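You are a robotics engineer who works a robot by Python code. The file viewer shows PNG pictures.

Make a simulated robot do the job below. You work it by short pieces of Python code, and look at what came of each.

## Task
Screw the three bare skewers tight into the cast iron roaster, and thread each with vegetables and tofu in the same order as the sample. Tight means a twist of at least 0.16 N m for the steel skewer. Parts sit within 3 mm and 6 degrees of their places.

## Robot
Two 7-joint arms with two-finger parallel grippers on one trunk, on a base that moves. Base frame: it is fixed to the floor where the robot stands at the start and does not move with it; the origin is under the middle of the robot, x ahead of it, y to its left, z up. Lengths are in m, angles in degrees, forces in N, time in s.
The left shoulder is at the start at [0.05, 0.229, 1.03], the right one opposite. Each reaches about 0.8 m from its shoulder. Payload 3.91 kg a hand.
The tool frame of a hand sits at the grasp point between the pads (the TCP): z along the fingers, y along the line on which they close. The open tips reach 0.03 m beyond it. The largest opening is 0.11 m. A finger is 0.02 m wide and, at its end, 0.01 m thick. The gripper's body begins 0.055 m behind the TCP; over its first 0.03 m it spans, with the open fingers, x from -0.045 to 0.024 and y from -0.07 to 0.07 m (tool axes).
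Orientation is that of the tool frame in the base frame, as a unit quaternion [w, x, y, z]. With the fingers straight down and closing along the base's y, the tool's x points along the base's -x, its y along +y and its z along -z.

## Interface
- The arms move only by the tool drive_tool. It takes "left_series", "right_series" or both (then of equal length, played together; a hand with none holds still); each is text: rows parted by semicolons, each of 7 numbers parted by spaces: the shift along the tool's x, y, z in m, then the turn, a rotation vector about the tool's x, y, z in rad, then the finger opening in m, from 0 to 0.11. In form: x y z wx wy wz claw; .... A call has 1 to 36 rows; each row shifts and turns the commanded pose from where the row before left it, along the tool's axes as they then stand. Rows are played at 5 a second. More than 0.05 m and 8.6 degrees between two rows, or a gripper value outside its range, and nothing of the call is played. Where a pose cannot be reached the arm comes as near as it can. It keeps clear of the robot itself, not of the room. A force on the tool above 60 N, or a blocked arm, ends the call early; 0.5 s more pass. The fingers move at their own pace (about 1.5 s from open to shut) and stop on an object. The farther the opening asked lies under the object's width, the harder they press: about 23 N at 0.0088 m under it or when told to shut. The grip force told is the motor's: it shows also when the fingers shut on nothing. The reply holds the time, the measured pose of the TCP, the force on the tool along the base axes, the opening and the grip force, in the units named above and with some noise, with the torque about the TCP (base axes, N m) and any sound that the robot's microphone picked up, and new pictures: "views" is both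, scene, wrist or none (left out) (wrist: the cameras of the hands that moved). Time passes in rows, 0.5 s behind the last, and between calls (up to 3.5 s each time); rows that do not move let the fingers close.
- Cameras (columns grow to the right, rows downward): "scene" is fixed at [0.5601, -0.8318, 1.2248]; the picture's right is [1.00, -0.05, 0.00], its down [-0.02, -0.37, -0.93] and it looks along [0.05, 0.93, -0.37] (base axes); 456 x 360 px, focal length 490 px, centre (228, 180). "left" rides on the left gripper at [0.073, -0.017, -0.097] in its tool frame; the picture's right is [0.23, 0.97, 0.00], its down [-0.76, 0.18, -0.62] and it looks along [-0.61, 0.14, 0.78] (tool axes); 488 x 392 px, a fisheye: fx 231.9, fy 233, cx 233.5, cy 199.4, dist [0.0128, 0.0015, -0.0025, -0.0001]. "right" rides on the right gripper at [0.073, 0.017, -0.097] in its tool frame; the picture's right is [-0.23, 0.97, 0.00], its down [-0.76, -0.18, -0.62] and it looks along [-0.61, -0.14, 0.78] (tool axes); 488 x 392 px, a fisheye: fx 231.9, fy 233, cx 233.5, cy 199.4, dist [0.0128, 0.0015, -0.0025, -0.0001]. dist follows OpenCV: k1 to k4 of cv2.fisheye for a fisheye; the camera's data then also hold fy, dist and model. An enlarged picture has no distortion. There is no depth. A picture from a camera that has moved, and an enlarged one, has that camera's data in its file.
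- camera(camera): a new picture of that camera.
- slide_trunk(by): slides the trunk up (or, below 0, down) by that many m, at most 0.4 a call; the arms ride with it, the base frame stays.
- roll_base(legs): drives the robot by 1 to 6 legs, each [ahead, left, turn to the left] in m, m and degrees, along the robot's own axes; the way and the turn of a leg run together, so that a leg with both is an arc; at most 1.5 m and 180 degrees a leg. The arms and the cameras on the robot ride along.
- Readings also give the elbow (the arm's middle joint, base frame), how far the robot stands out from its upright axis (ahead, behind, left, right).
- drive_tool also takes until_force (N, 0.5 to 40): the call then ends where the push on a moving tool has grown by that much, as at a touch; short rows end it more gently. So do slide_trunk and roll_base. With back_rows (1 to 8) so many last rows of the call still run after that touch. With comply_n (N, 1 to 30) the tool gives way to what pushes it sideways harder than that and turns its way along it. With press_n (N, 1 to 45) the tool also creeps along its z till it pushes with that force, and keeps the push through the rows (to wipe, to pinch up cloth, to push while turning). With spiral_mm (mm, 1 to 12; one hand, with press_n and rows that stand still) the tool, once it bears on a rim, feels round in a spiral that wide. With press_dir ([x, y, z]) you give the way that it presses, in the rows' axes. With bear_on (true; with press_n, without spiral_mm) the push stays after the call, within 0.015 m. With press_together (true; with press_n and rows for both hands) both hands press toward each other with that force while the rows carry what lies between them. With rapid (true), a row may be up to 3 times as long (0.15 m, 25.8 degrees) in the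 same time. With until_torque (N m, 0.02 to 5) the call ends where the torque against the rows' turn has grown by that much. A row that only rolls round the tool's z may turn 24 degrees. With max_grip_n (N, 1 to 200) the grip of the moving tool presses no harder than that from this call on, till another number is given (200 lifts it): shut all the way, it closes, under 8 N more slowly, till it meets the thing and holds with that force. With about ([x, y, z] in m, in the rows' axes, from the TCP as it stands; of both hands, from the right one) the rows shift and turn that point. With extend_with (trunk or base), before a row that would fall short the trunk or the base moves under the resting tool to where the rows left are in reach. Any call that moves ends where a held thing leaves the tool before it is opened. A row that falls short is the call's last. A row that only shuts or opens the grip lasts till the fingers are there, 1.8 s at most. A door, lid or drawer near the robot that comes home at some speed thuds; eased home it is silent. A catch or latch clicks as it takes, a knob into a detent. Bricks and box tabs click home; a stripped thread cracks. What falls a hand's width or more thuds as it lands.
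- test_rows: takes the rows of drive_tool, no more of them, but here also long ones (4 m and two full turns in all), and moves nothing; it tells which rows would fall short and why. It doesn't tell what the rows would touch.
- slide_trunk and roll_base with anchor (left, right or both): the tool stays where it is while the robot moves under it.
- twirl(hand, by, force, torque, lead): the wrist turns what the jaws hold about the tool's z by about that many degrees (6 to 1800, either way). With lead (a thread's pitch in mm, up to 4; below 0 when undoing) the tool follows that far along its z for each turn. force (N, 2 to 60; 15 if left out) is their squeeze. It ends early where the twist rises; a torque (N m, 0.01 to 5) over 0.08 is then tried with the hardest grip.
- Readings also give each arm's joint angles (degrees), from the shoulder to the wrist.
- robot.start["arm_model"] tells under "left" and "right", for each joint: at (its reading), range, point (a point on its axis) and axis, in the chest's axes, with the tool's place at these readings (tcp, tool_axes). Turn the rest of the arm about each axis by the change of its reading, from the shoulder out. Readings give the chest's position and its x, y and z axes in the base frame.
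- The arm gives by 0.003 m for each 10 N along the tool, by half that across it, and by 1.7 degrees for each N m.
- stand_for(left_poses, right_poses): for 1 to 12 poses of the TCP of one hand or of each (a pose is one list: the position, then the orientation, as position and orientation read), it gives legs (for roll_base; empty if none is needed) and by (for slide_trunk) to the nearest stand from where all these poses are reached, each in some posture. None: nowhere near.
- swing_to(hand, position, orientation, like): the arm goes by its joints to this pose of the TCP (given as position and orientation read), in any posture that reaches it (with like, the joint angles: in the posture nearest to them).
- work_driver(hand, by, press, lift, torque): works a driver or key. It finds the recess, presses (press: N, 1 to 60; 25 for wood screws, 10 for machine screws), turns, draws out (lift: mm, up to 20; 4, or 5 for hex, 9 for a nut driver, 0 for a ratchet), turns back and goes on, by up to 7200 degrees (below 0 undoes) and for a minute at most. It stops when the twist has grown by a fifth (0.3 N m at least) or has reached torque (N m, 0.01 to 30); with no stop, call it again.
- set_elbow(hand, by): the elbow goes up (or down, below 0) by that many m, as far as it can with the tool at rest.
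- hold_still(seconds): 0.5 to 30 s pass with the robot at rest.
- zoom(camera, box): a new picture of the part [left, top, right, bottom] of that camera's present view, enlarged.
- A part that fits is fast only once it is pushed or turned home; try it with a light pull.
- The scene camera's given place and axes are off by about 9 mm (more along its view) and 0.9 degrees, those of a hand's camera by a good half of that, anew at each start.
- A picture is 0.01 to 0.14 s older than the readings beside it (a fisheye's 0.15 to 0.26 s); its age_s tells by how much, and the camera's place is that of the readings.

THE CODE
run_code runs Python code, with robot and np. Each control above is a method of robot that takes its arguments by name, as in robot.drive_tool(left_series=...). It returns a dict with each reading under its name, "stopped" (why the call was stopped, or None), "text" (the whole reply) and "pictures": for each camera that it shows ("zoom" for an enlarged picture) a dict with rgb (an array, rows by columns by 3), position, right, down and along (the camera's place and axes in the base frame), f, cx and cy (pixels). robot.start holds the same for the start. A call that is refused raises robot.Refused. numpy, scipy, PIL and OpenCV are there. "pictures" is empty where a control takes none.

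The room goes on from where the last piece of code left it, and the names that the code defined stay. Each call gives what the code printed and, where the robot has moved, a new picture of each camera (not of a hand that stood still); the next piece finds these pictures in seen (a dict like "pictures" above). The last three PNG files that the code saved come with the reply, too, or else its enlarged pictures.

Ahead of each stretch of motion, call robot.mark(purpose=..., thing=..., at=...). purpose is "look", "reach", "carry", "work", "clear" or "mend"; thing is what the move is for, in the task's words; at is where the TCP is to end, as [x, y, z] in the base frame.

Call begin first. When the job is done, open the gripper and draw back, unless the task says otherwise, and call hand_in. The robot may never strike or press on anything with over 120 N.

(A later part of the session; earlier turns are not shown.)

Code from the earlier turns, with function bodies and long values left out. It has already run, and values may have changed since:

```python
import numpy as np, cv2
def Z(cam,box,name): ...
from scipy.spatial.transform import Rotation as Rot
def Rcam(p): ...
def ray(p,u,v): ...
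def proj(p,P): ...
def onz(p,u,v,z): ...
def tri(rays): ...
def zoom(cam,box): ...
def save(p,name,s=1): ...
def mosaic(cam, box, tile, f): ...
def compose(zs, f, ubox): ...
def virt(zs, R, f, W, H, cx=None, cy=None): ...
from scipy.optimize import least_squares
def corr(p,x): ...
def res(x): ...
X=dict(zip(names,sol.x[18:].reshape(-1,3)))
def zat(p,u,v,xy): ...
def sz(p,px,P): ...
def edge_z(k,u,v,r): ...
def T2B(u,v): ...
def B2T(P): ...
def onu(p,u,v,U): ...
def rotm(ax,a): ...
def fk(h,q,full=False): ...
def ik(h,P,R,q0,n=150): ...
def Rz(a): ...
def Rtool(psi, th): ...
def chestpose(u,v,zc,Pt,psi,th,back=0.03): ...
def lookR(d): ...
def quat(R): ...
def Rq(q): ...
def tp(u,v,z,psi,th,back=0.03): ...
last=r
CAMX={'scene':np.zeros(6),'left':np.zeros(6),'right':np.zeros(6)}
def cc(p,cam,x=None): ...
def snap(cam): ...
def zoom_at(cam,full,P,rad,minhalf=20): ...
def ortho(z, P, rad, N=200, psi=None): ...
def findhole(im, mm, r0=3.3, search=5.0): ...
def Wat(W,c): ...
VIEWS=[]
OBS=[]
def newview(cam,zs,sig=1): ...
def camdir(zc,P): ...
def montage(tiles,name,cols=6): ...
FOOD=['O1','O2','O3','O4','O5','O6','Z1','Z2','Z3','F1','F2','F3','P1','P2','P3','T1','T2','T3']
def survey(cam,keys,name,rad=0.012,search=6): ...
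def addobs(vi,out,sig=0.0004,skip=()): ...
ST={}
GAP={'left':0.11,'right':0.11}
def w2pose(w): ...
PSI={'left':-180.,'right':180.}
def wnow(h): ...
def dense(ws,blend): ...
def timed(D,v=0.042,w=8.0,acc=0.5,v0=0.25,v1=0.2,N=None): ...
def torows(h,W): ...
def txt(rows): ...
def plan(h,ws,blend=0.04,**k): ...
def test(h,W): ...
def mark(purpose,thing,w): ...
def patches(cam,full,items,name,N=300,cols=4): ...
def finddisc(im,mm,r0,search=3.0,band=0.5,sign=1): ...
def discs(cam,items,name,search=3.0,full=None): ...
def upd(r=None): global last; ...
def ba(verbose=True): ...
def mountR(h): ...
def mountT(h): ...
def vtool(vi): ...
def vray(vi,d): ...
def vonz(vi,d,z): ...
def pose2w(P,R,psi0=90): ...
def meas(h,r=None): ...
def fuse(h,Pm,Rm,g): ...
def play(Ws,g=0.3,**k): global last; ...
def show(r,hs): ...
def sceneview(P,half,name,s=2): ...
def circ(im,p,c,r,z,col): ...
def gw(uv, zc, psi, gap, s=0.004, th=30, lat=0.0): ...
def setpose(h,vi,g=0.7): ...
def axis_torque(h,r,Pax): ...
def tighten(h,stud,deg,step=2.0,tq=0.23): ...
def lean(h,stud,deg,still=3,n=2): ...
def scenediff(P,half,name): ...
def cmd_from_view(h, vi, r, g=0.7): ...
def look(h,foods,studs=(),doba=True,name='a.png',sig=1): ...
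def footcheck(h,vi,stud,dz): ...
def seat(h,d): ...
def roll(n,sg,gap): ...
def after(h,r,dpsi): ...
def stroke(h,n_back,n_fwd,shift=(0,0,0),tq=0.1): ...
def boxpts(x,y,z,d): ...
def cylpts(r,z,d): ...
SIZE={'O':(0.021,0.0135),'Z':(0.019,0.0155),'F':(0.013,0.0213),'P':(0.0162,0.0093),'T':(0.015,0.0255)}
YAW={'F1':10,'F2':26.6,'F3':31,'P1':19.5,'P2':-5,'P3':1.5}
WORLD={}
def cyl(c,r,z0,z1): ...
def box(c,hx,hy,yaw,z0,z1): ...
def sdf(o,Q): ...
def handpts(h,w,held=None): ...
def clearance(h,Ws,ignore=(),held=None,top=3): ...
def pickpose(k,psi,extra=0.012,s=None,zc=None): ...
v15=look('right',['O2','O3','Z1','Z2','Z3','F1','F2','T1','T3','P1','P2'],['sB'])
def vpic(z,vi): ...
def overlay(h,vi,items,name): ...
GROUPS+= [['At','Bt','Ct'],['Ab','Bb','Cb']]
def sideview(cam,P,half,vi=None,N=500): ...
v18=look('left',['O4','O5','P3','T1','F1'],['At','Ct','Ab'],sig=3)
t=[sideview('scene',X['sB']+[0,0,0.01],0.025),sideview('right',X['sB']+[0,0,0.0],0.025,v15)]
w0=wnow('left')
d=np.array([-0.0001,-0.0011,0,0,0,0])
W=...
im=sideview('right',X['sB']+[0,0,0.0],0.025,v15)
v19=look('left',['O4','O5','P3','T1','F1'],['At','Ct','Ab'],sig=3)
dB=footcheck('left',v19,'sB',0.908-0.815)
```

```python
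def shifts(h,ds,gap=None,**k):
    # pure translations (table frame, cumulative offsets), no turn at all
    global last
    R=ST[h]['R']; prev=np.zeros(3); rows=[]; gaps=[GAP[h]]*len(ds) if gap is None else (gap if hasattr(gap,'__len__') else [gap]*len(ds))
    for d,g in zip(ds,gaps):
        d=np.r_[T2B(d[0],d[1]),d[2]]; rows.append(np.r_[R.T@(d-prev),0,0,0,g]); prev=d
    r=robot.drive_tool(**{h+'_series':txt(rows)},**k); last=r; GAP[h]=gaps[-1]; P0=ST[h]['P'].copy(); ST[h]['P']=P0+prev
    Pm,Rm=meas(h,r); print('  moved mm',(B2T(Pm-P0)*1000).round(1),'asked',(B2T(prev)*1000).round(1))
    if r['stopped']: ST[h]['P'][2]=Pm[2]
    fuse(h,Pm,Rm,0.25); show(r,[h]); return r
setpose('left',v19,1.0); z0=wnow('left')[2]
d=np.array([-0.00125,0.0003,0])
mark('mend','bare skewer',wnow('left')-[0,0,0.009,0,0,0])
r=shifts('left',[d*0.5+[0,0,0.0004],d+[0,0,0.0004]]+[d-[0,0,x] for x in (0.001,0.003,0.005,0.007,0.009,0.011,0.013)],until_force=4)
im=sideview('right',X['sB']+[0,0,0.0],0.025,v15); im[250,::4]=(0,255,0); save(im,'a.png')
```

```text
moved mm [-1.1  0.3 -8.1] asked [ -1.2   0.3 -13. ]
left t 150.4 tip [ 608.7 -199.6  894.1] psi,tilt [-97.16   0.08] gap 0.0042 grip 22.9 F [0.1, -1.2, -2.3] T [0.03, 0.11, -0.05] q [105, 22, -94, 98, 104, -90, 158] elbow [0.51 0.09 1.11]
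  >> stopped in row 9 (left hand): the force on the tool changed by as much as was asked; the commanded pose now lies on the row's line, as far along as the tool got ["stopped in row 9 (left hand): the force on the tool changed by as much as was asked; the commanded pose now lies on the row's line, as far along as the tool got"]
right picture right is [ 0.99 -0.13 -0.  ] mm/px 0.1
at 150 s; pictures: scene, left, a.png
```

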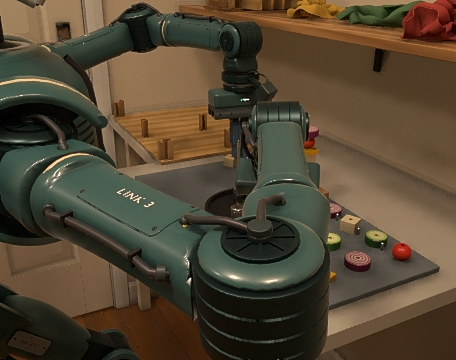

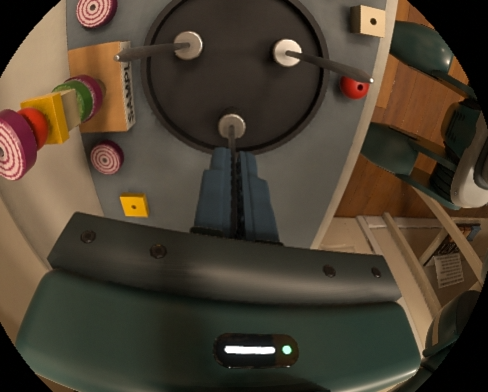

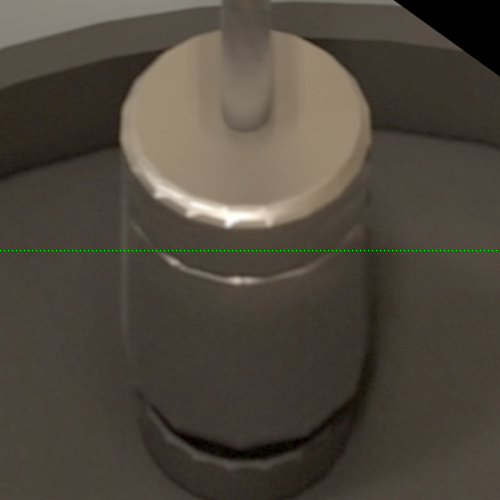

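```python
mark('work','skewer',wnow('left'))
r=robot.drive_tool(left_series=txt(roll(6,1,0.0)+[[0,0,0,0,0,0,0]]*2),press_n=3,until_torque=0.15); after('left',r,-141); print(r.get('left_mean force'))
v20=look('left',['O5','P3','T1','F1','O6','F3','O4'],['At','Ab'],sig=1.5)
dB=footcheck('left',v20,'sB',0.908-0.815)
```

```text
left t 152.4 tip [ 608.3 -200.   893.3] psi,tilt [-238.06   -0.27] gap 0.0043 grip 23.2 F [0.6, -0.5, 2.2] T [0.01, 0.03, 0.0] q [96, 22, -83, 98, 97, -98, 19] elbow [0.52 0.09 1.07]
[0.39, 0.19, 1.57]
left pose spread mm [0. 0. 0.] [0. 0. 0.]
cost 83.3 n 257 bad [(23, 'Ab', np.float64(3.7))]
left [ 1.1  2.9 -4.2 -2.8  0.7 15.1] +- [0.4 0.7 0.7 1.  1.2 1.2]
right [ 2.8  0.4 -5.1  6.8  1.3 -0.6] +- [0.2 0.4 0.8 0.6 0.7 1.1]
last views [[0.5, -0.5, -0.4, -0.1, 0.7, 1.6], [-0.1, -0.6, 0.8, -2.1, 1.2, 0.8], [-1.4, -0.5, 0.6, -0.2, -0.2, -0.1]]
used ['O5', 'P3', 'T1', 'F1', 'O6', 'F3', 'Ab']
seen pose [ 607.12 -200.36  892.94 -238.07   -0.28    0.06]
foot [ 607.12 -199.6   829.94] stud [ 607.91 -200.31  816.47] in tool [ 0.96  0.33 93.  ]
at 152 s; pictures: scene, left, a.png, b.png, c.png
```

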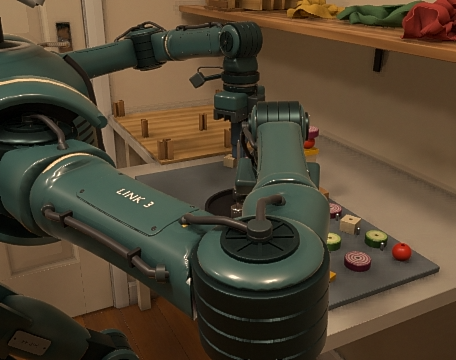

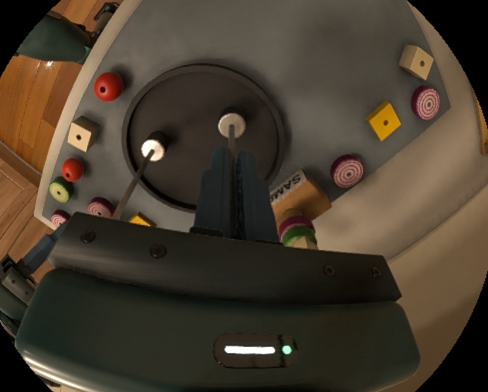

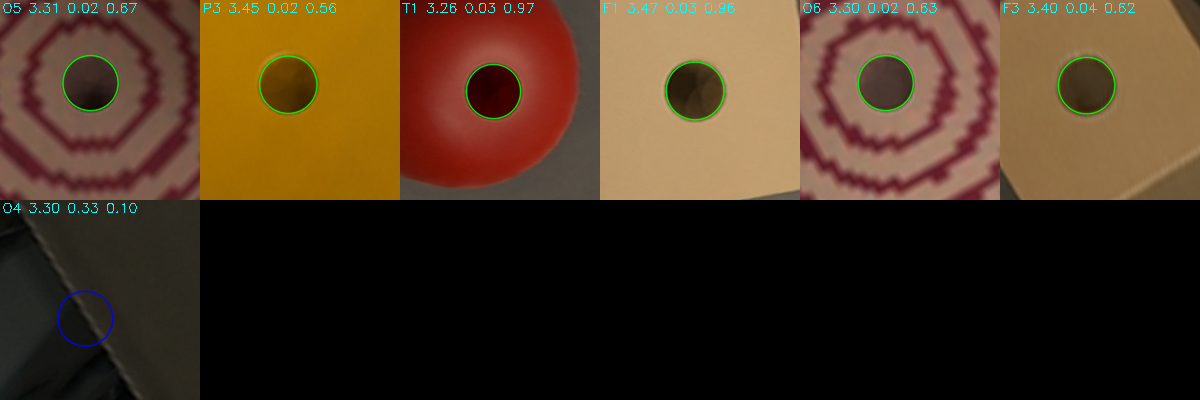

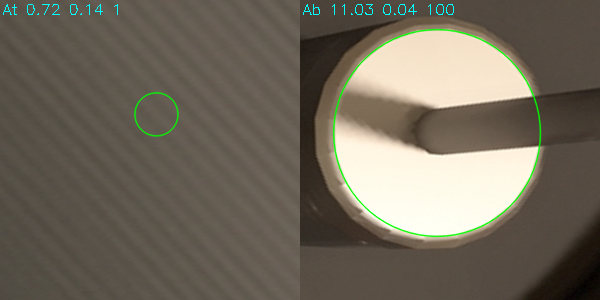

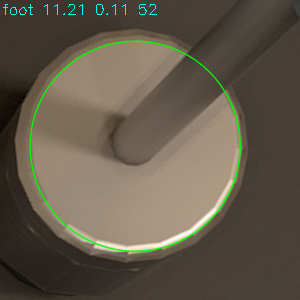

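```python
OBS[:]=[o for o in OBS if not(o[0]==v20 and o[1]=='Ab')]
r=robot.drive_tool(left_series=txt(roll(6,1,0.0)),until_torque=0.12); after('left',r,-141)
for i in range(3):
    r=stroke('left',11 if i==0 else 12,12 if i else 11,tq=0.1 if i<2 else 0.05) if False else stroke('left',12,12,tq=0.1 if i<2 else 0.05)
    if r['stopped'] or np.hypot(*r['left_contact_force'][:2])>5: break
im=sideview('right',X['sB']+[0,0,0.0],0.025,v15); im[250,::4]=(0,255,0); save(im,'a.png')
```

```text
left t 154.1 tip [ 607.5 -200.2  892.3] psi,tilt [-378.86   -0.15] gap 0.0043 grip 22.6 F [2.2, 0.0, -0.5] T [0.11, 0.3, -0.03] q [93, 21, -79, 97, 95, -102, -122] elbow [0.52 0.08 1.05]
left t 161.3 tip [ 608.3 -199.9  891.8] psi,tilt [-378.96   -0.02] gap 0.0042 grip 22.9 F [-0.5, -0.7, -1.4] T [0.07, 0.18, 0.03] q [93, 21, -79, 98, 94, -102, -122] elbow [0.52 0.08 1.05]
left t 168.5 tip [ 607.2 -199.4  892. ] psi,tilt [-378.79    0.28] gap 0.0043 grip 23.3 F [-0.5, 0.4, 3.4] T [0.05, 0.04, -0.04] q [93, 21, -79, 98, 94, -101, -122] elbow [0.52 0.09 1.05]
left t 175.6 tip [ 607.1 -199.7  892.2] psi,tilt [-346.73    0.16] gap 0.0042 grip 22.8 F [-1.3, -0.3, -0.3] T [0.12, -0.08, 0.02] q [93, 21, -79, 98, 95, -102, -89] elbow [0.52 0.08 1.05]
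  >> stopped in row 27 (left hand): the torque grew by the amount asked; the commanded pose is now the measured one ['stopped in row 27 (left hand): the torque grew by the amount asked; the commanded pose is now the measured one']
right picture right is [ 0.99 -0.13 -0.  ] mm/px 0.1
at 176 s; pictures: scene, left, a.png
```

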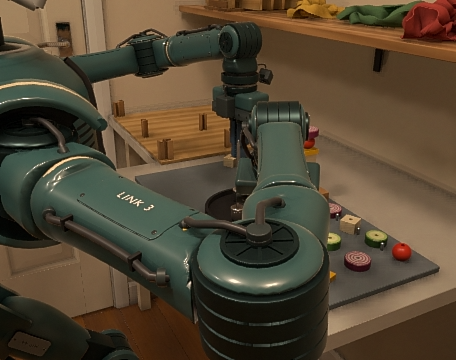

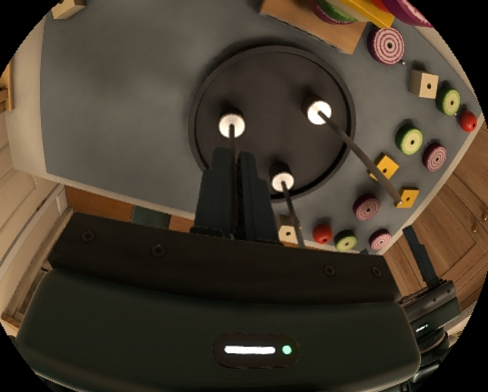

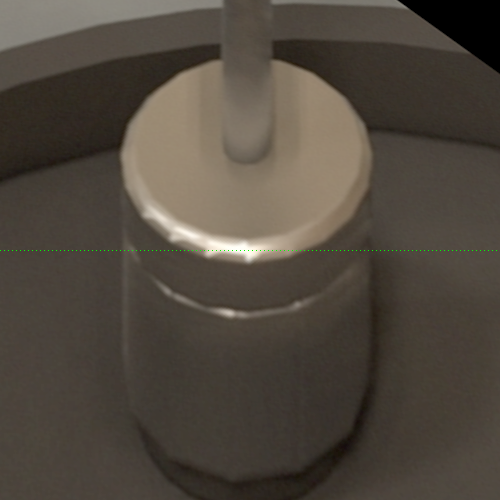

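```python
CH=B2T(np.array([0.255,-0.154,1.03]))
def ik3(h,w,q0,j3):
    # IK with the third joint held, no limits, to read off the other joints
    R=Rtool(w[3],w[4]); P=np.array(w[:3])-0.03*R[:,2]-CH; q=np.array(q0,float); q[2]=j3; idx=[0,1,3,4,5,6]
    for it in range(60):
        p,r,pts,axs=fk(h,q,True); e=np.r_[P-p,0.2*Rot.from_matrix(R@r.T).as_rotvec()]
        J=np.r_[np.cross(axs,p-pts).T,0.2*axs.T][:,idx]; dq=J.T@np.linalg.solve(J@J.T+1e-5*np.eye(6),e); dq*=min(1,0.3/max(abs(dq).max(),1e-9)); q[idx]+=np.degrees(dq)
    q[6]=(q[6]+180)%360-180
    return q.round().astype(int).tolist(),round(np.linalg.norm(e),3),round(pts[3][2]+CH[2],2)
q0=[95,22,-85,95,97,-90,150]; b=B2T(X['sB'])
for nm,f in [('Blow',lambda p:gw(b,0.8135,p,0)),('Btop',lambda p:gw(b,0.965,p,0)),('O5',lambda p:pickpose('O5',p)),('O6',lambda p:pickpose('O6',p)),('F3',lambda p:pickpose('F3',p)),('P3',lambda p:pickpose('P3',p))]:
    for p in ([-20,-40,-60,-90,-110,-130] if nm[0]=='B' else {'O5':[-60,-80,-100],'O6':[-20,-60,-90,-110],'F3':[31,-59,-149],'P3':[1.5,-88.5]}[nm]):
        print(nm,p,ik3('left',f(p),q0,-85),ik3('left',f(p),q0,-60))
```

```text
Blow -20 ([81, 32, -85, 124, 55, -85, -108], np.float64(0.0), np.float64(0.99)) ([56, 25, -60, 124, 42, -103, -124], np.float64(0.0), np.float64(0.88))
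Blow -40 ([81, 38, -85, 123, 62, -72, -132], np.float64(0.0), np.float64(0.99)) ([58, 32, -60, 123, 54, -90, -143], np.float64(0.0), np.float64(0.89))
Blow -60 ([82, 41, -85, 119, 75, -64, -161], np.float64(0.0), np.float64(1.0)) ([60, 36, -60, 119, 67, -81, -167], np.float64(0.0), np.float64(0.91))
Blow -90 ([83, 40, -85, 108, 97, -64, 155], np.float64(0.0), np.float64(1.0)) ([63, 35, -60, 108, 85, -82, 155], np.float64(0.0), np.float64(0.92))
Blow -110 ([83, 36, -85, 99, 108, -72, 129], np.float64(0.0), np.float64(1.0)) ([65, 31, -60, 99, 93, -89, 132], np.float64(0.0), np.float64(0.92))
Blow -130 ([84, 30, -85, 89, 113, -82, 107], np.float64(0.0), np.float64(1.0)) ([66, 25, -60, 89, 97, -98, 112], np.float64(0.0), np.float64(0.92))
Btop -20 ([110, 31, -85, 118, 85, -84, -111], np.float64(0.0), np.float64(1.13)) ([87, 25, -60, 118, 71, -106, -116], np.float64(0.0), np.float64(1.02))
Btop -40 ([109, 37, -85, 118, 91, -75, -136], np.float64(0.0), np.float64(1.12)) ([87, 31, -60, 118, 79, -95, -137], np.float64(0.0), np.float64(1.02))
Btop -60 ([107, 40, -85, 114, 101, -70, -163], np.float64(0.0), np.float64(1.11)) ([86, 35, -60, 114, 89, -88, -162], np.float64(0.0), np.float64(1.02))
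Btop -90 ([105, 38, -85, 103, 117, -74, 156], np.float64(0.0), np.float64(1.1)) ([86, 33, -60, 103, 103, -89, 162], np.float64(0.0), np.float64(1.02))
Btop -110 ([104, 34, -85, 94, 125, -82, 132], np.float64(0.0), np.float64(1.1)) ([86, 29, -60, 94, 109, -96, 140], np.float64(0.0), np.float64(1.02))
Btop -130 ([103, 28, -85, 84, 129, -92, 111], np.float64(0.0), np.float64(1.09)) ([86, 23, -60, 84, 113, -106, 119], np.float64(0.0), np.float64(1.02))
O5 -60 ([82, 36, -85, 85, 90, -60, 167], np.float64(0.0), np.float64(1.0)) ([66, 32, -60, 85, 76, -75, 165], np.float64(0.0), np.float64(0.93))
O5 -80 ([83, 33, -85, 74, 104, -66, 137], np.float64(0.0), np.float64(1.0)) ([68, 29, -60, 74, 86, -80, 138], np.float64(0.0), np.float64(0.94))
O5 -100 ([84, 26, -85, 61, 112, -77, 111], np.float64(0.0), np.float64(1.0)) ([72, 23, -60, 61, 92, -89, 113], np.float64(0.0), np.float64(0.95))
O6 -20 ([81, 54, -85, 100, 70, -62, -151], np.float64(0.0), np.float64(1.0)) ([63, 51, -60, 100, 62, -73, -156], np.float64(0.0), np.float64(0.94))
O6 -60 ([82, 53, -85, 85, 101, -62, 148], np.float64(0.0), np.float64(1.0)) ([66, 50, -60, 85, 89, -73, 149], np.float64(0.0), np.float64(0.95))
O6 -90 ([83, 45, -85, 67, 114, -78, 108], np.float64(0.0), np.float64(1.0)) ([70, 41, -60, 67, 98, -88, 111], np.float64(0.0), np.float64(0.96))
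O6 -110 ([84, 36, -85, 52, 115, -90, 86], np.float64(0.0), np.float64(1.0)) ([73, 33, -60, 52, 97, -99, 88], np.float64(0.0), np.float64(0.96))
F3 31 ([81, 48, -85, 111, 53, -93, -86], np.float64(0.0), np.float64(1.0)) ([60, 43, -60, 111, 42, -104, -97], np.float64(0.0), np.float64(0.92))
F3 -59 ([81, 63, -85, 100, 98, -60, 155], np.float64(0.0), np.float64(1.01)) ([62, 60, -60, 100, 90, -70, 155], np.float64(0.0), np.float64(0.96))
F3 -149 ([84, 34, -85, 56, 109, -106, 56], np.float64(0.0), np.float64(1.0)) ([73, 31, -60, 56, 91, -116, 58], np.float64(0.0), np.float64(0.96))
P3 1.5 ([80, 42, -85, 105, 55, -78, -113], np.float64(0.0), np.float64(0.99)) ([61, 37, -60, 105, 45, -90, -123], np.float64(0.0), np.float64(0.91))
P3 -88.5 ([82, 43, -85, 77, 110, -72, 121], np.float64(0.0), np.float64(1.0)) ([68, 39, -60, 77, 94, -84, 124], np.float64(0.0), np.float64(0.94))
at 176 s; pictures: none, as the robot has not moved
```

```python
rows=[[0,0,0,0,0,0,0.016]]+[[0,0,0,0,0,-np.radians(246.7/11),0.016]]*11+[[0,0,0,0,0,0,0.016]]*2
mark('reach','foot of the skewer',gw(B2T(X['sB']),0.8135,-100,0.034))
r=robot.drive_tool(left_series=txt(rows)); GAP['left']=0.016; after('left',r,246.7)
for k in ['At','Ct','Ab','Cb']: X[k+'0']=X[k].copy()
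v21=look('left',['O4','O5','P3','T1','F1'],[])
d=discs('left',{k:(X[k],k[-1]) for k in ['At','Ct','Ab','Cb']},'b.png')
for k in d: print(k,((B2T(vonz(v21,d[k]['d'],X[k][2]))-B2T(X[k]))*1000).round(1))
```

```text
left t 178.8 tip [ 607.8 -199.7  892.3] psi,tilt [-100.32   -0.13] gap 0.0161 grip 0.1 F [0.7, -0.7, -0.5] T [0.02, 0.0, 0.01] q [102, 22, -90, 97, 102, -93, 156] elbow [0.52 0.08 1.09]
left pose spread mm [0. 0. 0.] [0. 0. 0.]
cost 75.8 n 261 bad []
left [ 1.6  2.9 -4.  -2.7 -0.2 14.2] +- [0.4 0.6 0.7 0.9 1.1 1.2]
right [ 2.8  0.5 -5.1  6.8  1.3 -0.7] +- [0.2 0.4 0.8 0.6 0.7 1.1]
last views [[-0.1, -0.4, 0.6, -1.8, 1.0, 0.6], [-1.0, -0.2, 0.3, 0.6, -1.2, -0.4], [0.1, -0.4, 0.4, -0.9, 0.4, -0.3]]
used ['O4', 'O5', 'P3', 'T1', 'F1']
seen pose [ 608.55 -199.4   892.13 -100.3    -0.18    0.09]
At [0.5 0.4 0. ]
Ct [0.5 1.2 0. ]
Ab [0.4 0.4 0. ]
Cb [0.5 1.1 0. ]
at 179 s; pictures: scene, left, a.png, b.png
```

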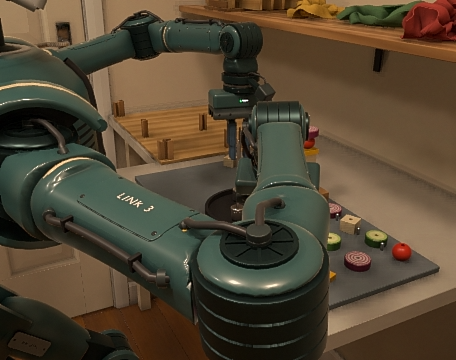

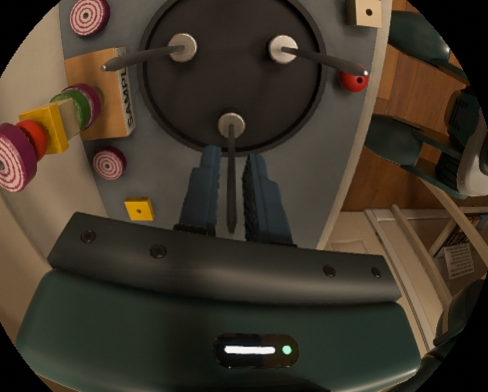

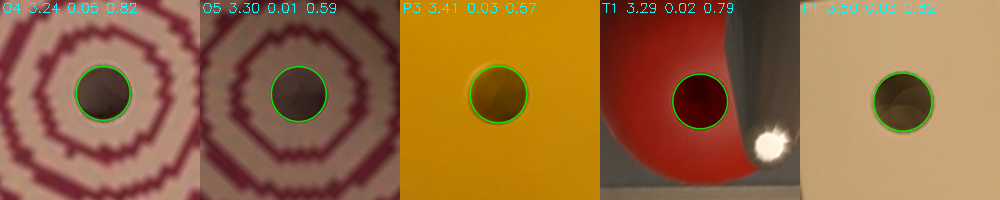

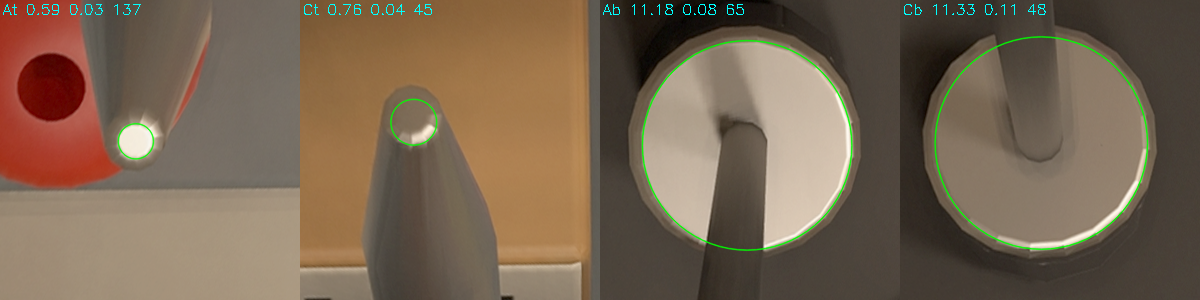

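```python
def freeze(keys,suf):
    for k in keys:
        if any(o[1]==k for o in OBS): X[k+suf]=X[k].copy()
    OBS[:]=[(o[0],o[1]+suf if o[1] in keys else o[1],o[2],o[3]) for o in OBS]
    for g in list(GROUPS):
        for k in list(g):
            if k in keys: g.append(k+suf)
freeze(['sA','sB','sC','At','Ct','Ab','Cb'],'_0')
for k,dd in [('sA',(0.5,0.4)),('At',(0.5,0.4)),('Ab',(0.5,0.4)),('sC',(0.5,1.15)),('Ct',(0.5,1.15)),('Cb',(0.5,1.15)),('sB',(-0.2,0.8))]: X[k]=X[k]+np.r_[T2B(*dd)/1000,0]
setpose('left',v21,0.8); c=B2T(X['sB']); print(c)
ZM=X['O2'][2]-0.0135; print(ZM)
w=gw(c,0.8135,-97,0.034,lat=0.0005); wa=wnow('left'); wa[5]=0.02
W=np.r_[timed(dense([wa,gw(c,0.880,-97,0.034,lat=0.0005),w],0.012),v=0.035),[np.r_[w[:5],0.0]],[np.r_[w[:5],0.0]]]
print(clearance('left',W[:-2])); test('left',W)
r=play({'left':W})
assert 0.022<r['left_finger_gap']<0.026
mark('work','skewer',w); r=tighten('left','sB',45,step=2.5,tq=0.25)
if r['stopped']: r=lean('left','sB',5,still=2,n=2)
```

```text
[ 0.60769517 -0.1994707   0.81649431]
0.7929915282992138
[('rim', np.float64(16.1), 7), ('footC', np.float64(44.3), 7), ('rodC', np.float64(47.4), 0)]
every row is in reach
  err mm [ 0.   0.3 -1. ] deg [ 0.05 -0.06 -0.34]
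left t 181.5 tip [ 607.6 -204.1  818.2] psi,tilt [-97.1   29.99] gap 0.024 grip 22.9 F [-3.2, -0.2, 0.0] T [0.0, 0.05, -0.02] q [82, 39, -84, 105, 101, -67, 145] elbow [0.48 0.17 1.  ]
left t 186.4 tip [ 605.2 -202.8  818.6] psi,tilt [-135.89   30.1 ] gap 0.0243 grip 22.9 F [0.8, -0.3, -0.7] T [0.02, -0.05, -0.16] q [82, 28, -83, 87, 112, -87, 102] elbow [0.51 0.12 0.99]
  >> stopped in row 17 (left hand): the torque grew by the amount asked; the commanded pose is now the measured one ['stopped in row 17 (left hand): the torque grew by the amount asked; the commanded pose is now the measured one']
twist about the axis -0.169
left t 187.3 tip [ 604.8 -203.8  818.2] psi,tilt [-140.09   30.08] gap 0.0243 grip 22.9 F [-2.0, 0.6, -0.9] T [-0.04, 0.03, 0.21] q [82, 27, -82, 85, 113, -89, 98] elbow [0.51 0.11 1.  ]
twist about the axis 0.226 [-1.24, 1.08, 0.39]
at 187 s; pictures: scene, left
```

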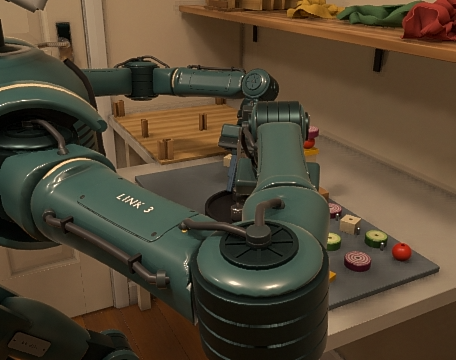

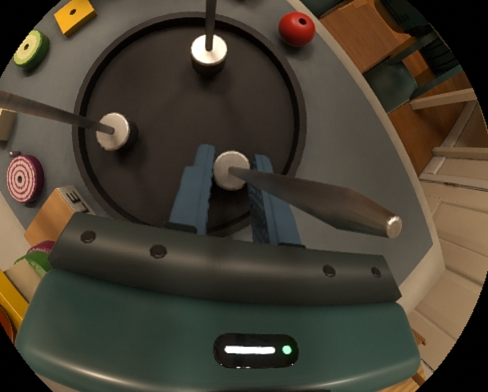

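```python
v22=look('left',['O4','T1','Z2','P2','F2','O2','F1'],[])
X['Bt']=np.r_[X['sB'][:2],X['At'][2]]; X['Bb']=np.r_[X['sB'][:2],X['Ab'][2]]
d22=discs('left',{k:(X[k],k[-1]) for k in ['Ab','Cb','Bb','Bt']},'b.png')
for k in d22: print(k,((B2T(vonz(v22,d22[k]['d'],X[k][2]))-B2T(X[k]))*1000).round(1))
v23=look('right',['O2','O3','Z1','Z2','Z3','F1','F2','T1','P1','P2'],[])
d23=discs('right',{k:(X[k],k[-1]) for k in ['Ab','At','Cb']},'c.png')
for k in d23: print(k,((B2T(vonz(v23,d23[k]['d'],X[k][2]))-B2T(X[k]))*1000).round(1))
```

```text
left pose spread mm [0. 0. 0.] [0. 0. 0.]
cost 77.4 n 265 bad []
left [ 1.7  2.9 -3.9 -2.6 -0.2 14.1] +- [0.3 0.5 0.6 0.9 1.  1.1]
right [ 2.8  0.5 -5.2  6.8  1.4 -0.8] +- [0.2 0.4 0.6 0.6 0.7 1.1]
last views [[-1.2, -0.1, 0.2, 0.6, -1.3, -0.4], [0.0, -0.4, 0.3, -0.9, 0.2, -0.4], [0.5, 0.0, 0.5, -0.1, 0.7, 0.5]]
used ['O4', 'T1', 'Z2', 'P2']
seen pose [ 604.79 -203.45  818.26 -140.12   30.09   -0.07]
Ab [0.1 0.3 0. ]
Cb [-0.2 -0.2  0. ]
Bb [-0.3 -0.2  0. ]
Bt [ 0.  -0.5  0. ]
right pose spread mm [0. 0. 0.] [0. 0. 0.]
cost 80.0 n 275 bad []
left [ 1.7  3.  -3.9 -2.5  0.1 13.8] +- [0.3 0.5 0.6 0.9 1.  1.1]
right [ 2.7  0.6 -5.3  6.8  1.6 -1.1] +- [0.2 0.4 0.6 0.6 0.7 1. ]
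last views [[0.0, -0.3, 0.3, -0.9, 0.2, -0.4], [0.5, 0.0, 0.4, -0.1, 0.7, 0.5], [-0.3, 0.5, -0.5, 0.3, 0.4, 0.4]]
used ['O2', 'O3', 'Z1', 'Z2', 'Z3', 'F1', 'F2', 'T1', 'P1', 'P2']
seen pose [ 562.13 -417.97  862.62   54.81   30.16   -0.24]
Ab [ 0.6 -1.6  0. ]
at 187 s; pictures: b.png, a.png, c.png
```

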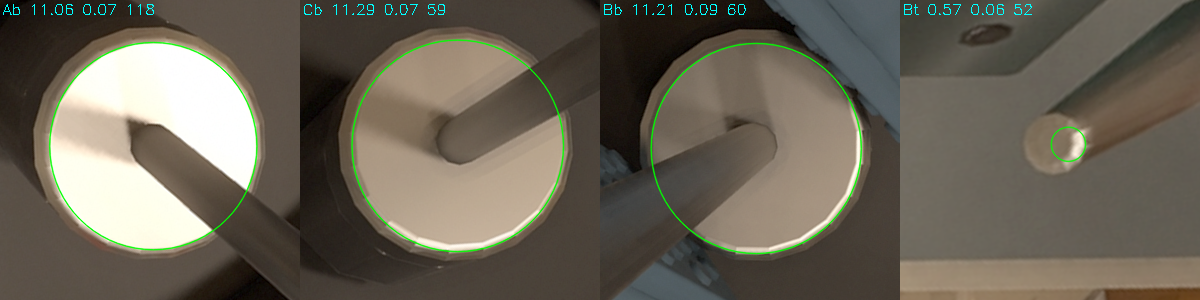

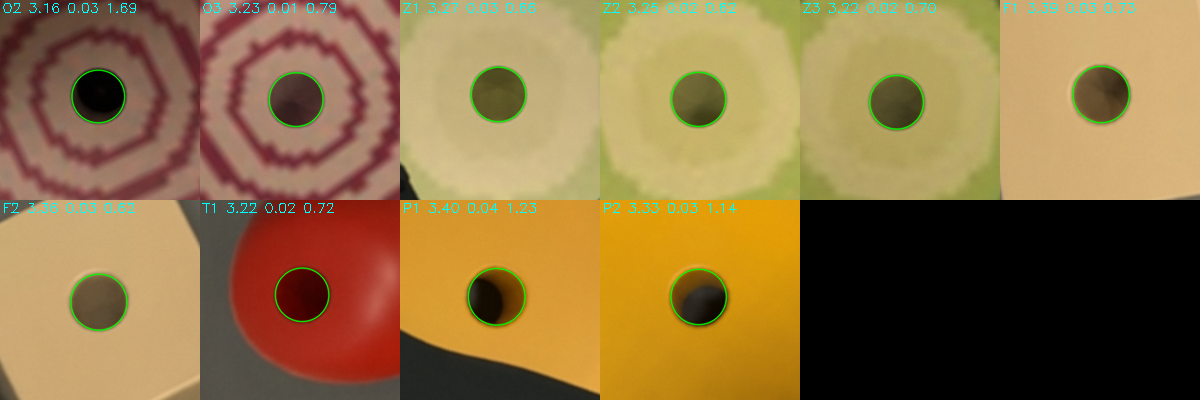

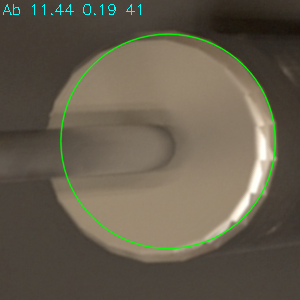

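```python
addobs(v22,d22,skip=('Bt',)); addobs(v21,{k:d[k] for k in ['At','Ct','Ab','Cb']}) if isinstance(d,dict) else None
ba(False)
AX={'A':np.array([0.5683,-0.2710]),'B':np.array([0.6076,-0.1996]),'C':np.array([0.6497,-0.2694])}
print({k:(B2T(X[k])*1000).round(1).tolist() for k in ['At','Ab','Ct','Cb','Bb','K1b','K1t','sB_0','O2']})
ZM=X['O2'][2]-0.0135; ZF=X['sB_0'][2]+0.0083; ZT=ZF+0.128; print(ZM,ZF,ZT)
for s in 'ABC': WORLD['rod'+s]=cyl(AX[s],0.0025,ZM,ZT); WORLD['foot'+s]=cyl(AX[s],0.012,ZM,ZF)
for k in FOOD:
    c=B2T(X[k]); r_,hh=SIZE[k[0]]; WORLD[k]=box(c,r_,r_,YAW[k],ZM,c[2]) if k in YAW else cyl(c,r_,ZM,c[2])
LEFT=list(FOOD); STACK={s:[] for s in 'ABC'}; TOP={s:ZF for s in 'ABC'}; HELD={'left':None,'right':None}
ZC={'O':0.003,'Z':0.0035,'F':0.005,'P':0.002,'T':0.003}; GRIP=7
def pickpose(k,psi,extra=0.012,s=None,zc=None):
    return gw(B2T(X[k]),ZM+(ZC[k[0]] if zc is None else zc),psi,2*SIZE[k[0]][0]+extra,s=(0.003 if k[0] in 'T' else 0.004) if s is None else s)
def fwd(psi): a=np.radians(psi); return np.array([np.cos(a),np.sin(a)])
def leave(h,gap,up=0.03,back=0.045):
    w0=wnow(h); wa=w0.copy(); wa[5]=gap; wb=wa.copy(); wb[2]+=0.012; wb[:2]-=0.007*fwd(w0[3]); wc=wa.copy(); wc[2]+=up; wc[:2]-=back*fwd(w0[3]); return wa,[wb,wc]
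def fmt(c): return [(k,float(v),i) for k,v,i in c]
def plan_pick(h,k,psi,opengap=None,via=(),hover=None,zvia=0.855,up=0.035,back=0.045,**kw):
    wp=pickpose(k,psi,**kw); wu=wp.copy(); wu[2]=zvia if hover is None else hover
    if opengap is None: wa=wnow(h); ws=[]; pre=[]
    else: wa,ws=leave(h,opengap,up,back); pre=[wa]
    ws=ws+[np.array(v,float) for v in via]+[wu]+([wp] if hover is None else [])
    W=timed(dense([wa]+ws,[0.008 if (i==0 and pre) else 0.03 for i in range(len(ws))]),v1=0.15)
    W=np.array(pre+list(W)); print(h,k,len(W),'rows; clearance',fmt(clearance(h,W[1:],ignore=(),top=5)))
    return W
def closing(W,n=2): w=W[-1].copy(); w[5]=0.0; return np.r_[W,[w]*n]
setpose('left',v22,0.8); ST['left']['R']=Rz(-0.6)@ST['left']['R']; GAP['left']=0.024; setpose('right',v23,0.7)
W=plan_pick('left','O5',-88,opengap=0.036,up=0.045,via=[[0.70,-0.135,0.865,-105,30,0.05]]); test('left',W)
```

```text
{'At': [568.4, -270.8, 955.0], 'Ab': [568.1, -271.0, 826.1], 'Ct': [649.6, -269.2, 955.0], 'Cb': [649.6, -269.3, 826.1], 'Bb': [607.4, -199.5, 826.1], 'K1b': [565.3, -369.8, 814.5], 'K1t': [565.3, -369.8, 942.6], 'sB_0': [607.9, -200.3, 816.7], 'O2': [560.2, -422.3, 806.7]}
0.7931829040064985 0.8249893980491728 0.9529893980491728
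left O5 12 rows; clearance [('O5', 6.0, 10), ('footB', 10.7, 0), ('rodB', 14.4, 0), ('sample', 14.6, 0), ('rim', 19.2, 0)]
every row is in reach
at 187 s; pictures: scene
```

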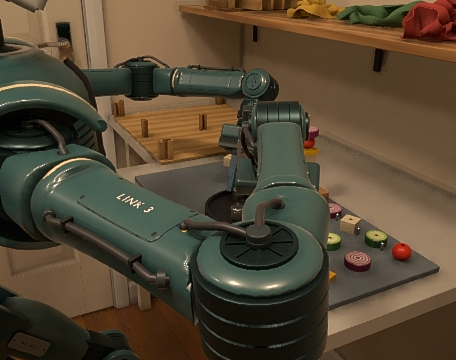

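```python
ZF=0.826; ZT=0.9545
for s in 'ABC': WORLD['rod'+s]=cyl(AX[s],0.0025,ZM,ZT); WORLD['foot'+s]=cyl(AX[s],0.012,ZM,ZF); TOP[s]=ZF
NAME={'O':'onion slice','Z':'zucchini slice','F':'tofu cube','P':'pepper piece','T':'tomato'}
mark('reach',NAME['O'],W[-1]); r=play({'left':closing(np.r_[W,W[-1:]])},max_grip_n=GRIP)
```

```text
err mm [-1.9  0.6 -0.9] deg [-0.09  0.03  0.19]
left t 191.4 tip [ 752.6 -149.6  800.9] psi,tilt [-87.94  30.02] gap 0.0409 grip 6.0 F [0.0, -0.1, 0.4] T [0.0, 0.0, 0.0] q [82, 31, -83, 70, 106, -71, 127] elbow [0.5  0.13 0.99]
at 191 s; pictures: scene, left
```

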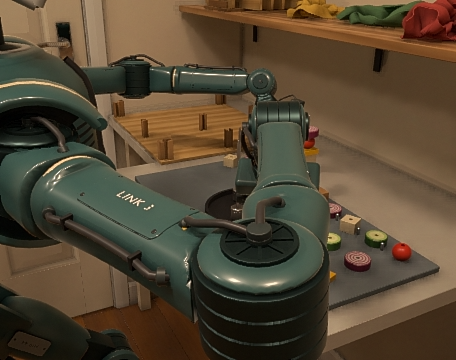

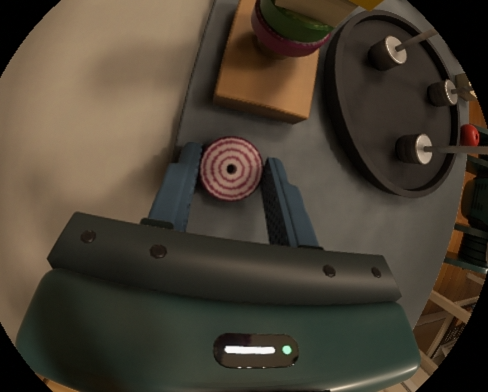

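```python
from scipy.ndimage import map_coordinates as mc
def findhole2(im,mm,r0=3.25,search=4.0):
    c,_,_,_=findhole(im,mm,r0,search); f=cv2.GaussianBlur(im.astype(np.float32),(0,0),0.1/mm); N=f.shape[0]; r=r0/mm
    an=np.linspace(0,2*np.pi,90,endpoint=False)
    for it in range(3):
        rs=np.arange((r0+1.5)/mm,(r0-1.3)/mm,-0.25); pr=np.stack([mc(f[...,j],[c[1]+np.outer(np.sin(an),rs),c[0]+np.outer(np.cos(an),rs)],order=1,mode='nearest') for j in range(3)],-1)
        ref=np.median(pr[:,:6],axis=1,keepdims=True); dv=np.linalg.norm(pr-ref,axis=2)/(np.linalg.norm(ref,axis=2)+10)
        hit=dv>0.13; ok=hit.any(1); re=rs[hit.argmax(1)]
        pts=(c+np.c_[np.cos(an),np.sin(an)]*re[:,None])[ok]
        s=least_squares(lambda x:np.r_[np.hypot(*(pts-x[:2]).T)-x[2],(x[2]-r0/mm)*0.5],[*c,r],loss='cauchy',f_scale=0.08/mm); c=s.x[:2]; r=s.x[2]
    return c,r*mm,float(np.median(abs(s.fun))*mm)
def holeview(h,P,rad=0.012,N=400,full=None):
    full=snap(h) if full is None else full; z=zoom_at(h,full,P,rad); zc=cc(z,h); im,W=ortho(zc,P,rad,N); mm=2*rad/N*1000
    c,r_,e=findhole2(im,mm); Q=Wat(W,c); g=np.clip((im/255.)**0.7*255,0,255).astype(np.uint8)
    for a in np.linspace(0,2*np.pi,20,endpoint=False): cv2.circle(g,(int(round(c[0]+r_/mm*np.cos(a))),int(round(c[1]+r_/mm*np.sin(a)))),1,(0,255,0),-1)
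    cv2.putText(g,'r %.2f e %.2f'%(r_,e),(2,14),0,0.5,(0,255,255),1)
    return camdir(zc,Q),g,r_,e,zc,W
def toolray(h,d):
    x=CAMX[h]; M=mountR(h); return mountT(h)+M@x[:3],M@Rot.from_rotvec(x[3:]).as_matrix()@d
def inhand(h,k,name='a.png'):
    d,g,r_,e,_,_=holeview(h,X[k]); o,dd=toolray(h,d); P,R=ST[h]['P'],ST[h]['R']
    t=(X[k][2]-(P+R@o)[2])/(R@dd)[2]; Hh=o+t*dd; HELD[h]=dict(k=k,H=Hh,psi=wnow(h)[3])
    print('hole in tool',(Hh*1000).round(2),'r',round(r_,2),'e',round(e,2),'shift from its place',(B2T(P+R@Hh-X[k])*1000).round(1)); save(g,name)
    if k in LEFT: LEFT.remove(k)
    WORLD.pop(k,None); return Hh
def heldpose(h,uv,zbot,psi):
    # waypoint that puts the held piece's hole on uv, its underside at zbot
    H=HELD[h]; R=Rtool(psi,30); off=R@(H['H']-[0,0,0.03]); hh=SIZE[H['k'][0]][1]
    return np.r_[np.array([uv[0],uv[1],zbot+hh])-off,psi,30,0.0]
def piececlear(h,W,ignore=()):
    H=HELD[h]; r_,hh=SIZE[H['k'][0]]; r_*=1.41 if H['k'][0] in 'FP' else 1; best={}
    Q0=np.r_[cylpts(r_,(-hh,0),0.003),cylpts(r_*0.6,(-hh,-hh),0.003),cylpts(r_*0.25,(-hh,-hh),0.002)]
    for i,w in enumerate(W):
        Q=Q0+np.array(w[:3])+Rtool(w[3],w[4])@(H['H']-[0,0,0.03])
        for k,o in WORLD.items():
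            d=sdf(o,Q).min()
            if k not in ignore and d<best.get(k,(9,))[0]: best[k]=(d,i)
    return [(k,round(float(v[0])*1000,1),v[1]) for k,v in sorted(best.items(),key=lambda t:t[1][0])[:4]]
def plan_carry(h,s,psi,via=None,short=0.055,lift=0.04):
    w0=wnow(h); w0[5]=0; wh=heldpose(h,AX[s],ZT+0.007,psi); wt=wh+[0,0,0.011,0,0,0]; w1=w0+[0,0,lift,0,0,0]; w1[4]=30
    if via is None:
        d=w0[:2]-wh[:2]; L=np.linalg.norm(d); f=min(short/L,1); wv=wt+(w0-wt)*f; wv[2]=wt[2]; wv[3]=psi+(w0[3]-psi)*f*0.5; via=[wv]
    W=timed(dense([w0,w1]+[np.array(v,float) for v in via]+[wt,wh],[0.025]+[0.03]*len(via)+[0.01]),v1=0.12)
    print(h,'carry',len(W),'rows; hand',fmt(clearance(h,W,held=HELD[h]['k'],top=4)),'piece',piececlear(h,W[1:]))
    return np.r_[W,[wh],[wh]]
fuse('left',*meas('left',last),0.5)
inhand('left','O5'); W=plan_carry('left','B',-100); test('left',W)
```

```text
hole in tool [-0.64  1.25 22.68] r 3.44 e 0.01 shift from its place [-2.5 -0.1  0. ]
left carry 9 rows; hand [('rodB', 20.1, 8), ('block', 26.8, 0), ('shelf', 27.8, 1), ('sample', 28.7, 4)] piece [('rodB', 7.5, 7), ('block', 27.9, 0), ('sample', 32.7, 1), ('srod', 52.7, 1)]
every row is in reach
at 191 s; pictures: scene, a.png
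```

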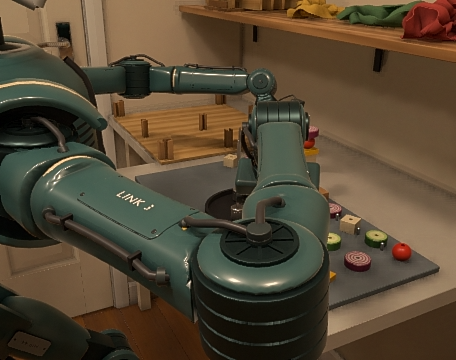

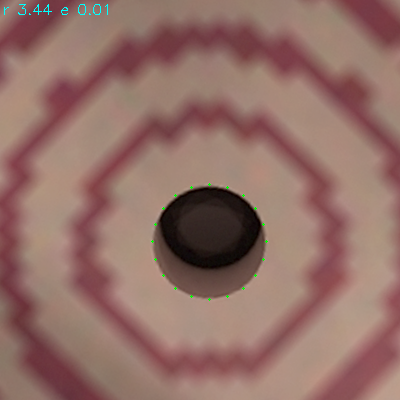

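```python
JAWY={'left':0.0011,'right':-0.0004}
mark('carry',NAME['O'],W[-1]); r=play({'left':W})
```

```text
err mm [0.1 1.6 0.4] deg [ 0.16 -0.18 -0.06]
left t 193.7 tip [ 608.2 -203.5  969.1] psi,tilt [-100.02   29.96] gap 0.0409 grip 6.5 F [0.7, 0.5, -1.5] T [0.0, 0.0, 0.0] q [99, 36, -77, 98, 117, -82, 146] elbow [0.49 0.16 1.07]
at 194 s; pictures: scene, left
```

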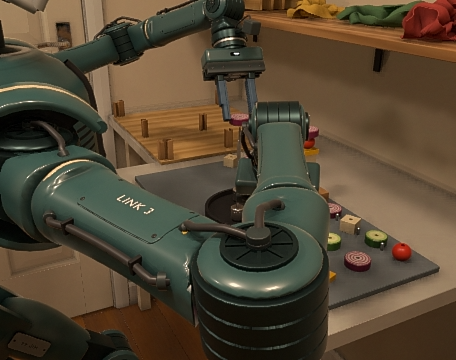

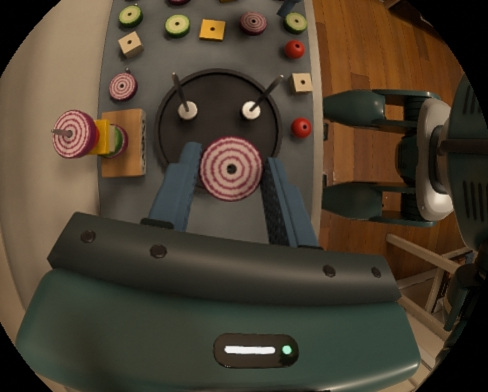

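```python
for s in 'ABC': X[s+'t']=np.r_[T2B(*AX[s]),ZT]; X[s+'b']=np.r_[T2B(*AX[s]),ZF]
def pnp(h,obs,full):
    # obs: (point, camera direction, sigma); the view's own pose error is fitted
    P=np.array([o[0] for o in obs]).reshape(-1,3); D=np.array([o[1] for o in obs]).reshape(-1,3); sg=np.array([o[2] for o in obs])
    e1=np.cross(D,[0,1,0.]); e1/=np.linalg.norm(e1,axis=1)[:,None]; e2=np.cross(D,e1)
    def res(x):
        p=cc(full,h,CAMX[h]+x); d=(P-p['position'])@Rcam(p); d/=np.linalg.norm(d,axis=1)[:,None]
        return np.r_[(d*e1).sum(1)/sg,(d*e2).sum(1)/sg,x/np.array([.0007]*3+[.0018]*3)]
    s=least_squares(res,np.zeros(6),x_scale=0.001,loss='cauchy',f_scale=2); n=len(obs)
    return s.x,np.hypot(s.fun[:n],s.fun[n:2*n])
def locate(h,skip='',tiles=None):
    full=snap(h); obs=[]; nm=[]; hgt,wid=full['rgb'].shape[:2]; fc=cc(full,h)
    def vis(P):
        u,v=proj(fc,P); return 8<u<wid-8 and 8<v<(245 if h=='right' else 235)+(-1 if h=='right' else 1)*(u-244)*0.13 and np.hypot(u-233,v-199)<265
    for k in LEFT:
        if not vis(X[k]): continue
        z=zoom_at(h,full,X[k],0.015); zc=cc(z,h); im,Wg=ortho(zc,X[k],0.012); c,r_,e,sc=findhole(im,0.12,search=3.5)
        if 3.0<r_<3.7 and e<0.07 and sc>0.4: obs.append((X[k],camdir(zc,Wat(Wg,c)),0.0008)); nm.append(k)
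    items={s+q:(X[s+q],q) for s in 'ABC' for q in 'tb' if s not in skip and vis(X[s+q]) and (q=='t' or not STACK[s])}
    for k,v in discs(h,items,'b.png',search=2.5,full=full).items():
        if v['e']<0.09 and v['sc']>30: obs.append((X[k],v['d'],0.0012 if k[1]=='t' else 0.002)); nm.append(k)
    x,e=pnp(h,obs,full) if obs else (np.zeros(6),[])
    vi=newview(h,[full]); VIEWS[vi]['x']=x; print('  fix from',{k:round(float(a),1) for k,a in zip(nm,e)},'view error',(x*1000).round(1))
    return vi,full
def hovercheck(h,s):
    vi,full=locate(h,skip=s); P,R=vtool(vi); H=HELD[h]; Ph=P+R@H['H']
    d,g,r_,e,zc,Wg=holeview(h,Ph,rad=0.008,full=full); Pn=vonz(vi,d,Ph[2])
    # where the tip should show
    zv=vpic(zoom_at(h,full,Ph,0.008),vi); tip=X[s+'t']; o=zv['position']; q=o+(tip-o)*(Ph[2]-o[2])/(tip[2]-o[2]); dq=B2T(q-Pn)
    im,_=ortho(zv,Pn,0.008,400); g2=np.clip((im/255.)**0.55*255,0,255).astype(np.uint8); cv2.drawMarker(g2,(int(199.5-dq[1]*25000),int(199.5-dq[0]*25000)),(0,255,0),0,8,1)
    montage([g,g2],'a.png',2); off=(AX[s]-B2T(Pn)[:2]); zb=Ph[2]-SIZE[H['k'][0]][1]
    print('  hole r %.2f e %.2f; moved in hand'%(r_,e),(B2T(Pn-Ph)*1000).round(2),'; tip - hole mm',(off*1000).round(2),'; underside over tip %.1f'%((zb-ZT)*1000),'; pose',pose2w(P,R,PSI[h]).round(2))
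    fuse(h,P,R,0.7); return off,zb
off,zb=hovercheck('left','B')
```

```text
fix from {'O2': 0.2, 'O4': 0.2, 'Z1': 0.2, 'Z2': 0.0, 'Z3': 0.0, 'F1': 0.2, 'F2': 0.1, 'P2': 0.2, 'T1': 0.2, 'T2': 0.2, 'At': 0.3, 'Ab': 0.4, 'Ct': 0.3, 'Cb': 0.3} view error [-0.4 -1.2 -0.1  0.7 -1.1 -0.9]
  hole r 3.46 e 0.01; moved in hand [ 0.01 -0.02  0.  ] ; tip - hole mm [-0.78 -0.86] ; underside over tip 7.8 ; pose [ 608.9  -203.08  969.8  -100.01   29.9    -0.29]
at 194 s; pictures: b.png, a.png
```

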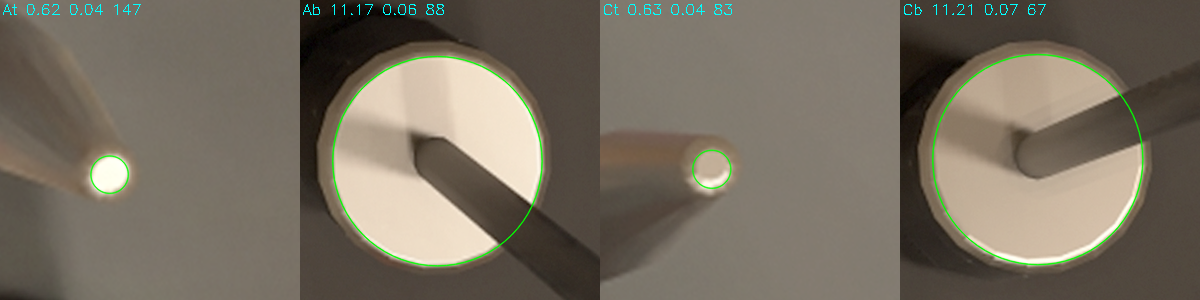

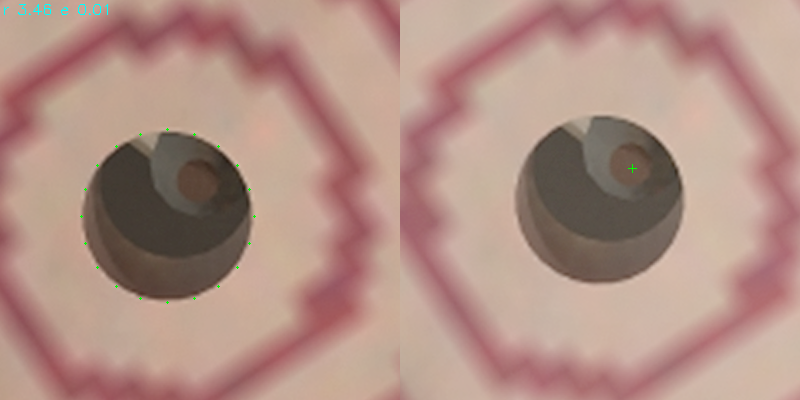

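```python
def slide(h,s,off,zb,force=3.5):
    H=HELD[h]; D=zb-TOP[s]; z0=ST[h]['P'][2]; d=np.r_[off,0]
    zs=[0.003,0.008]+list(np.arange(0.023,D-0.008,0.015))+[D-0.004,D-0.002,D,D+0.002,D+0.004]
    zs=[z for i,z in enumerate(zs) if i==0 or z>max(zs[:i])]
    mark('carry',NAME[H['k'][0]],wnow(h)-[0,0,D,0,0,0])
    r=shifts(h,[d-[0,0,z] for z in zs],gap=0.0,until_force=force); went=z0-ST[h]['P'][2]
    print('  went %.1f of %.1f mm'%(went*1000,D*1000)); return r,went-D
def placed(h,s):
    k=HELD[h]['k']; r_,hh=SIZE[k[0]]; yaw=YAW[k]+wnow(h)[3]-HELD[h]['psi'] if k in YAW else 0
    WORLD[k]=box(AX[s],r_,r_,yaw,TOP[s],TOP[s]+hh) if k in YAW else cyl(AX[s],r_,TOP[s],TOP[s]+hh); TOP[s]+=hh; STACK[s].append(k); HELD[h]=None; GAP[h]=2*r_; return 2*r_+0.011
r,dz=slide('left','B',off,zb)
```

```text
moved mm [  -1.5   -0.7 -124.9] asked [  -0.8   -0.9 -140.3]
left t 199.7 tip [ 607.7 -204.   844.6] psi,tilt [-100.02   29.92] gap 0.0409 grip 6.2 F [0.5, 0.3, -0.6] T [0.03, -0.02, 0.03] q [86, 39, -84, 104, 106, -70, 143] elbow [0.48 0.17 1.01]
  >> stopped in row 11 (left hand): the force on the tool changed by as much as was asked; the commanded pose now lies on the row's line, as far along as the tool got ["stopped in row 11 (left hand): the force on the tool changed by as much as was asked; the commanded pose now lies on the row's line, as far along as the tool got"]
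  went 124.9 of 136.3 mm
at 200 s; pictures: scene, left
```

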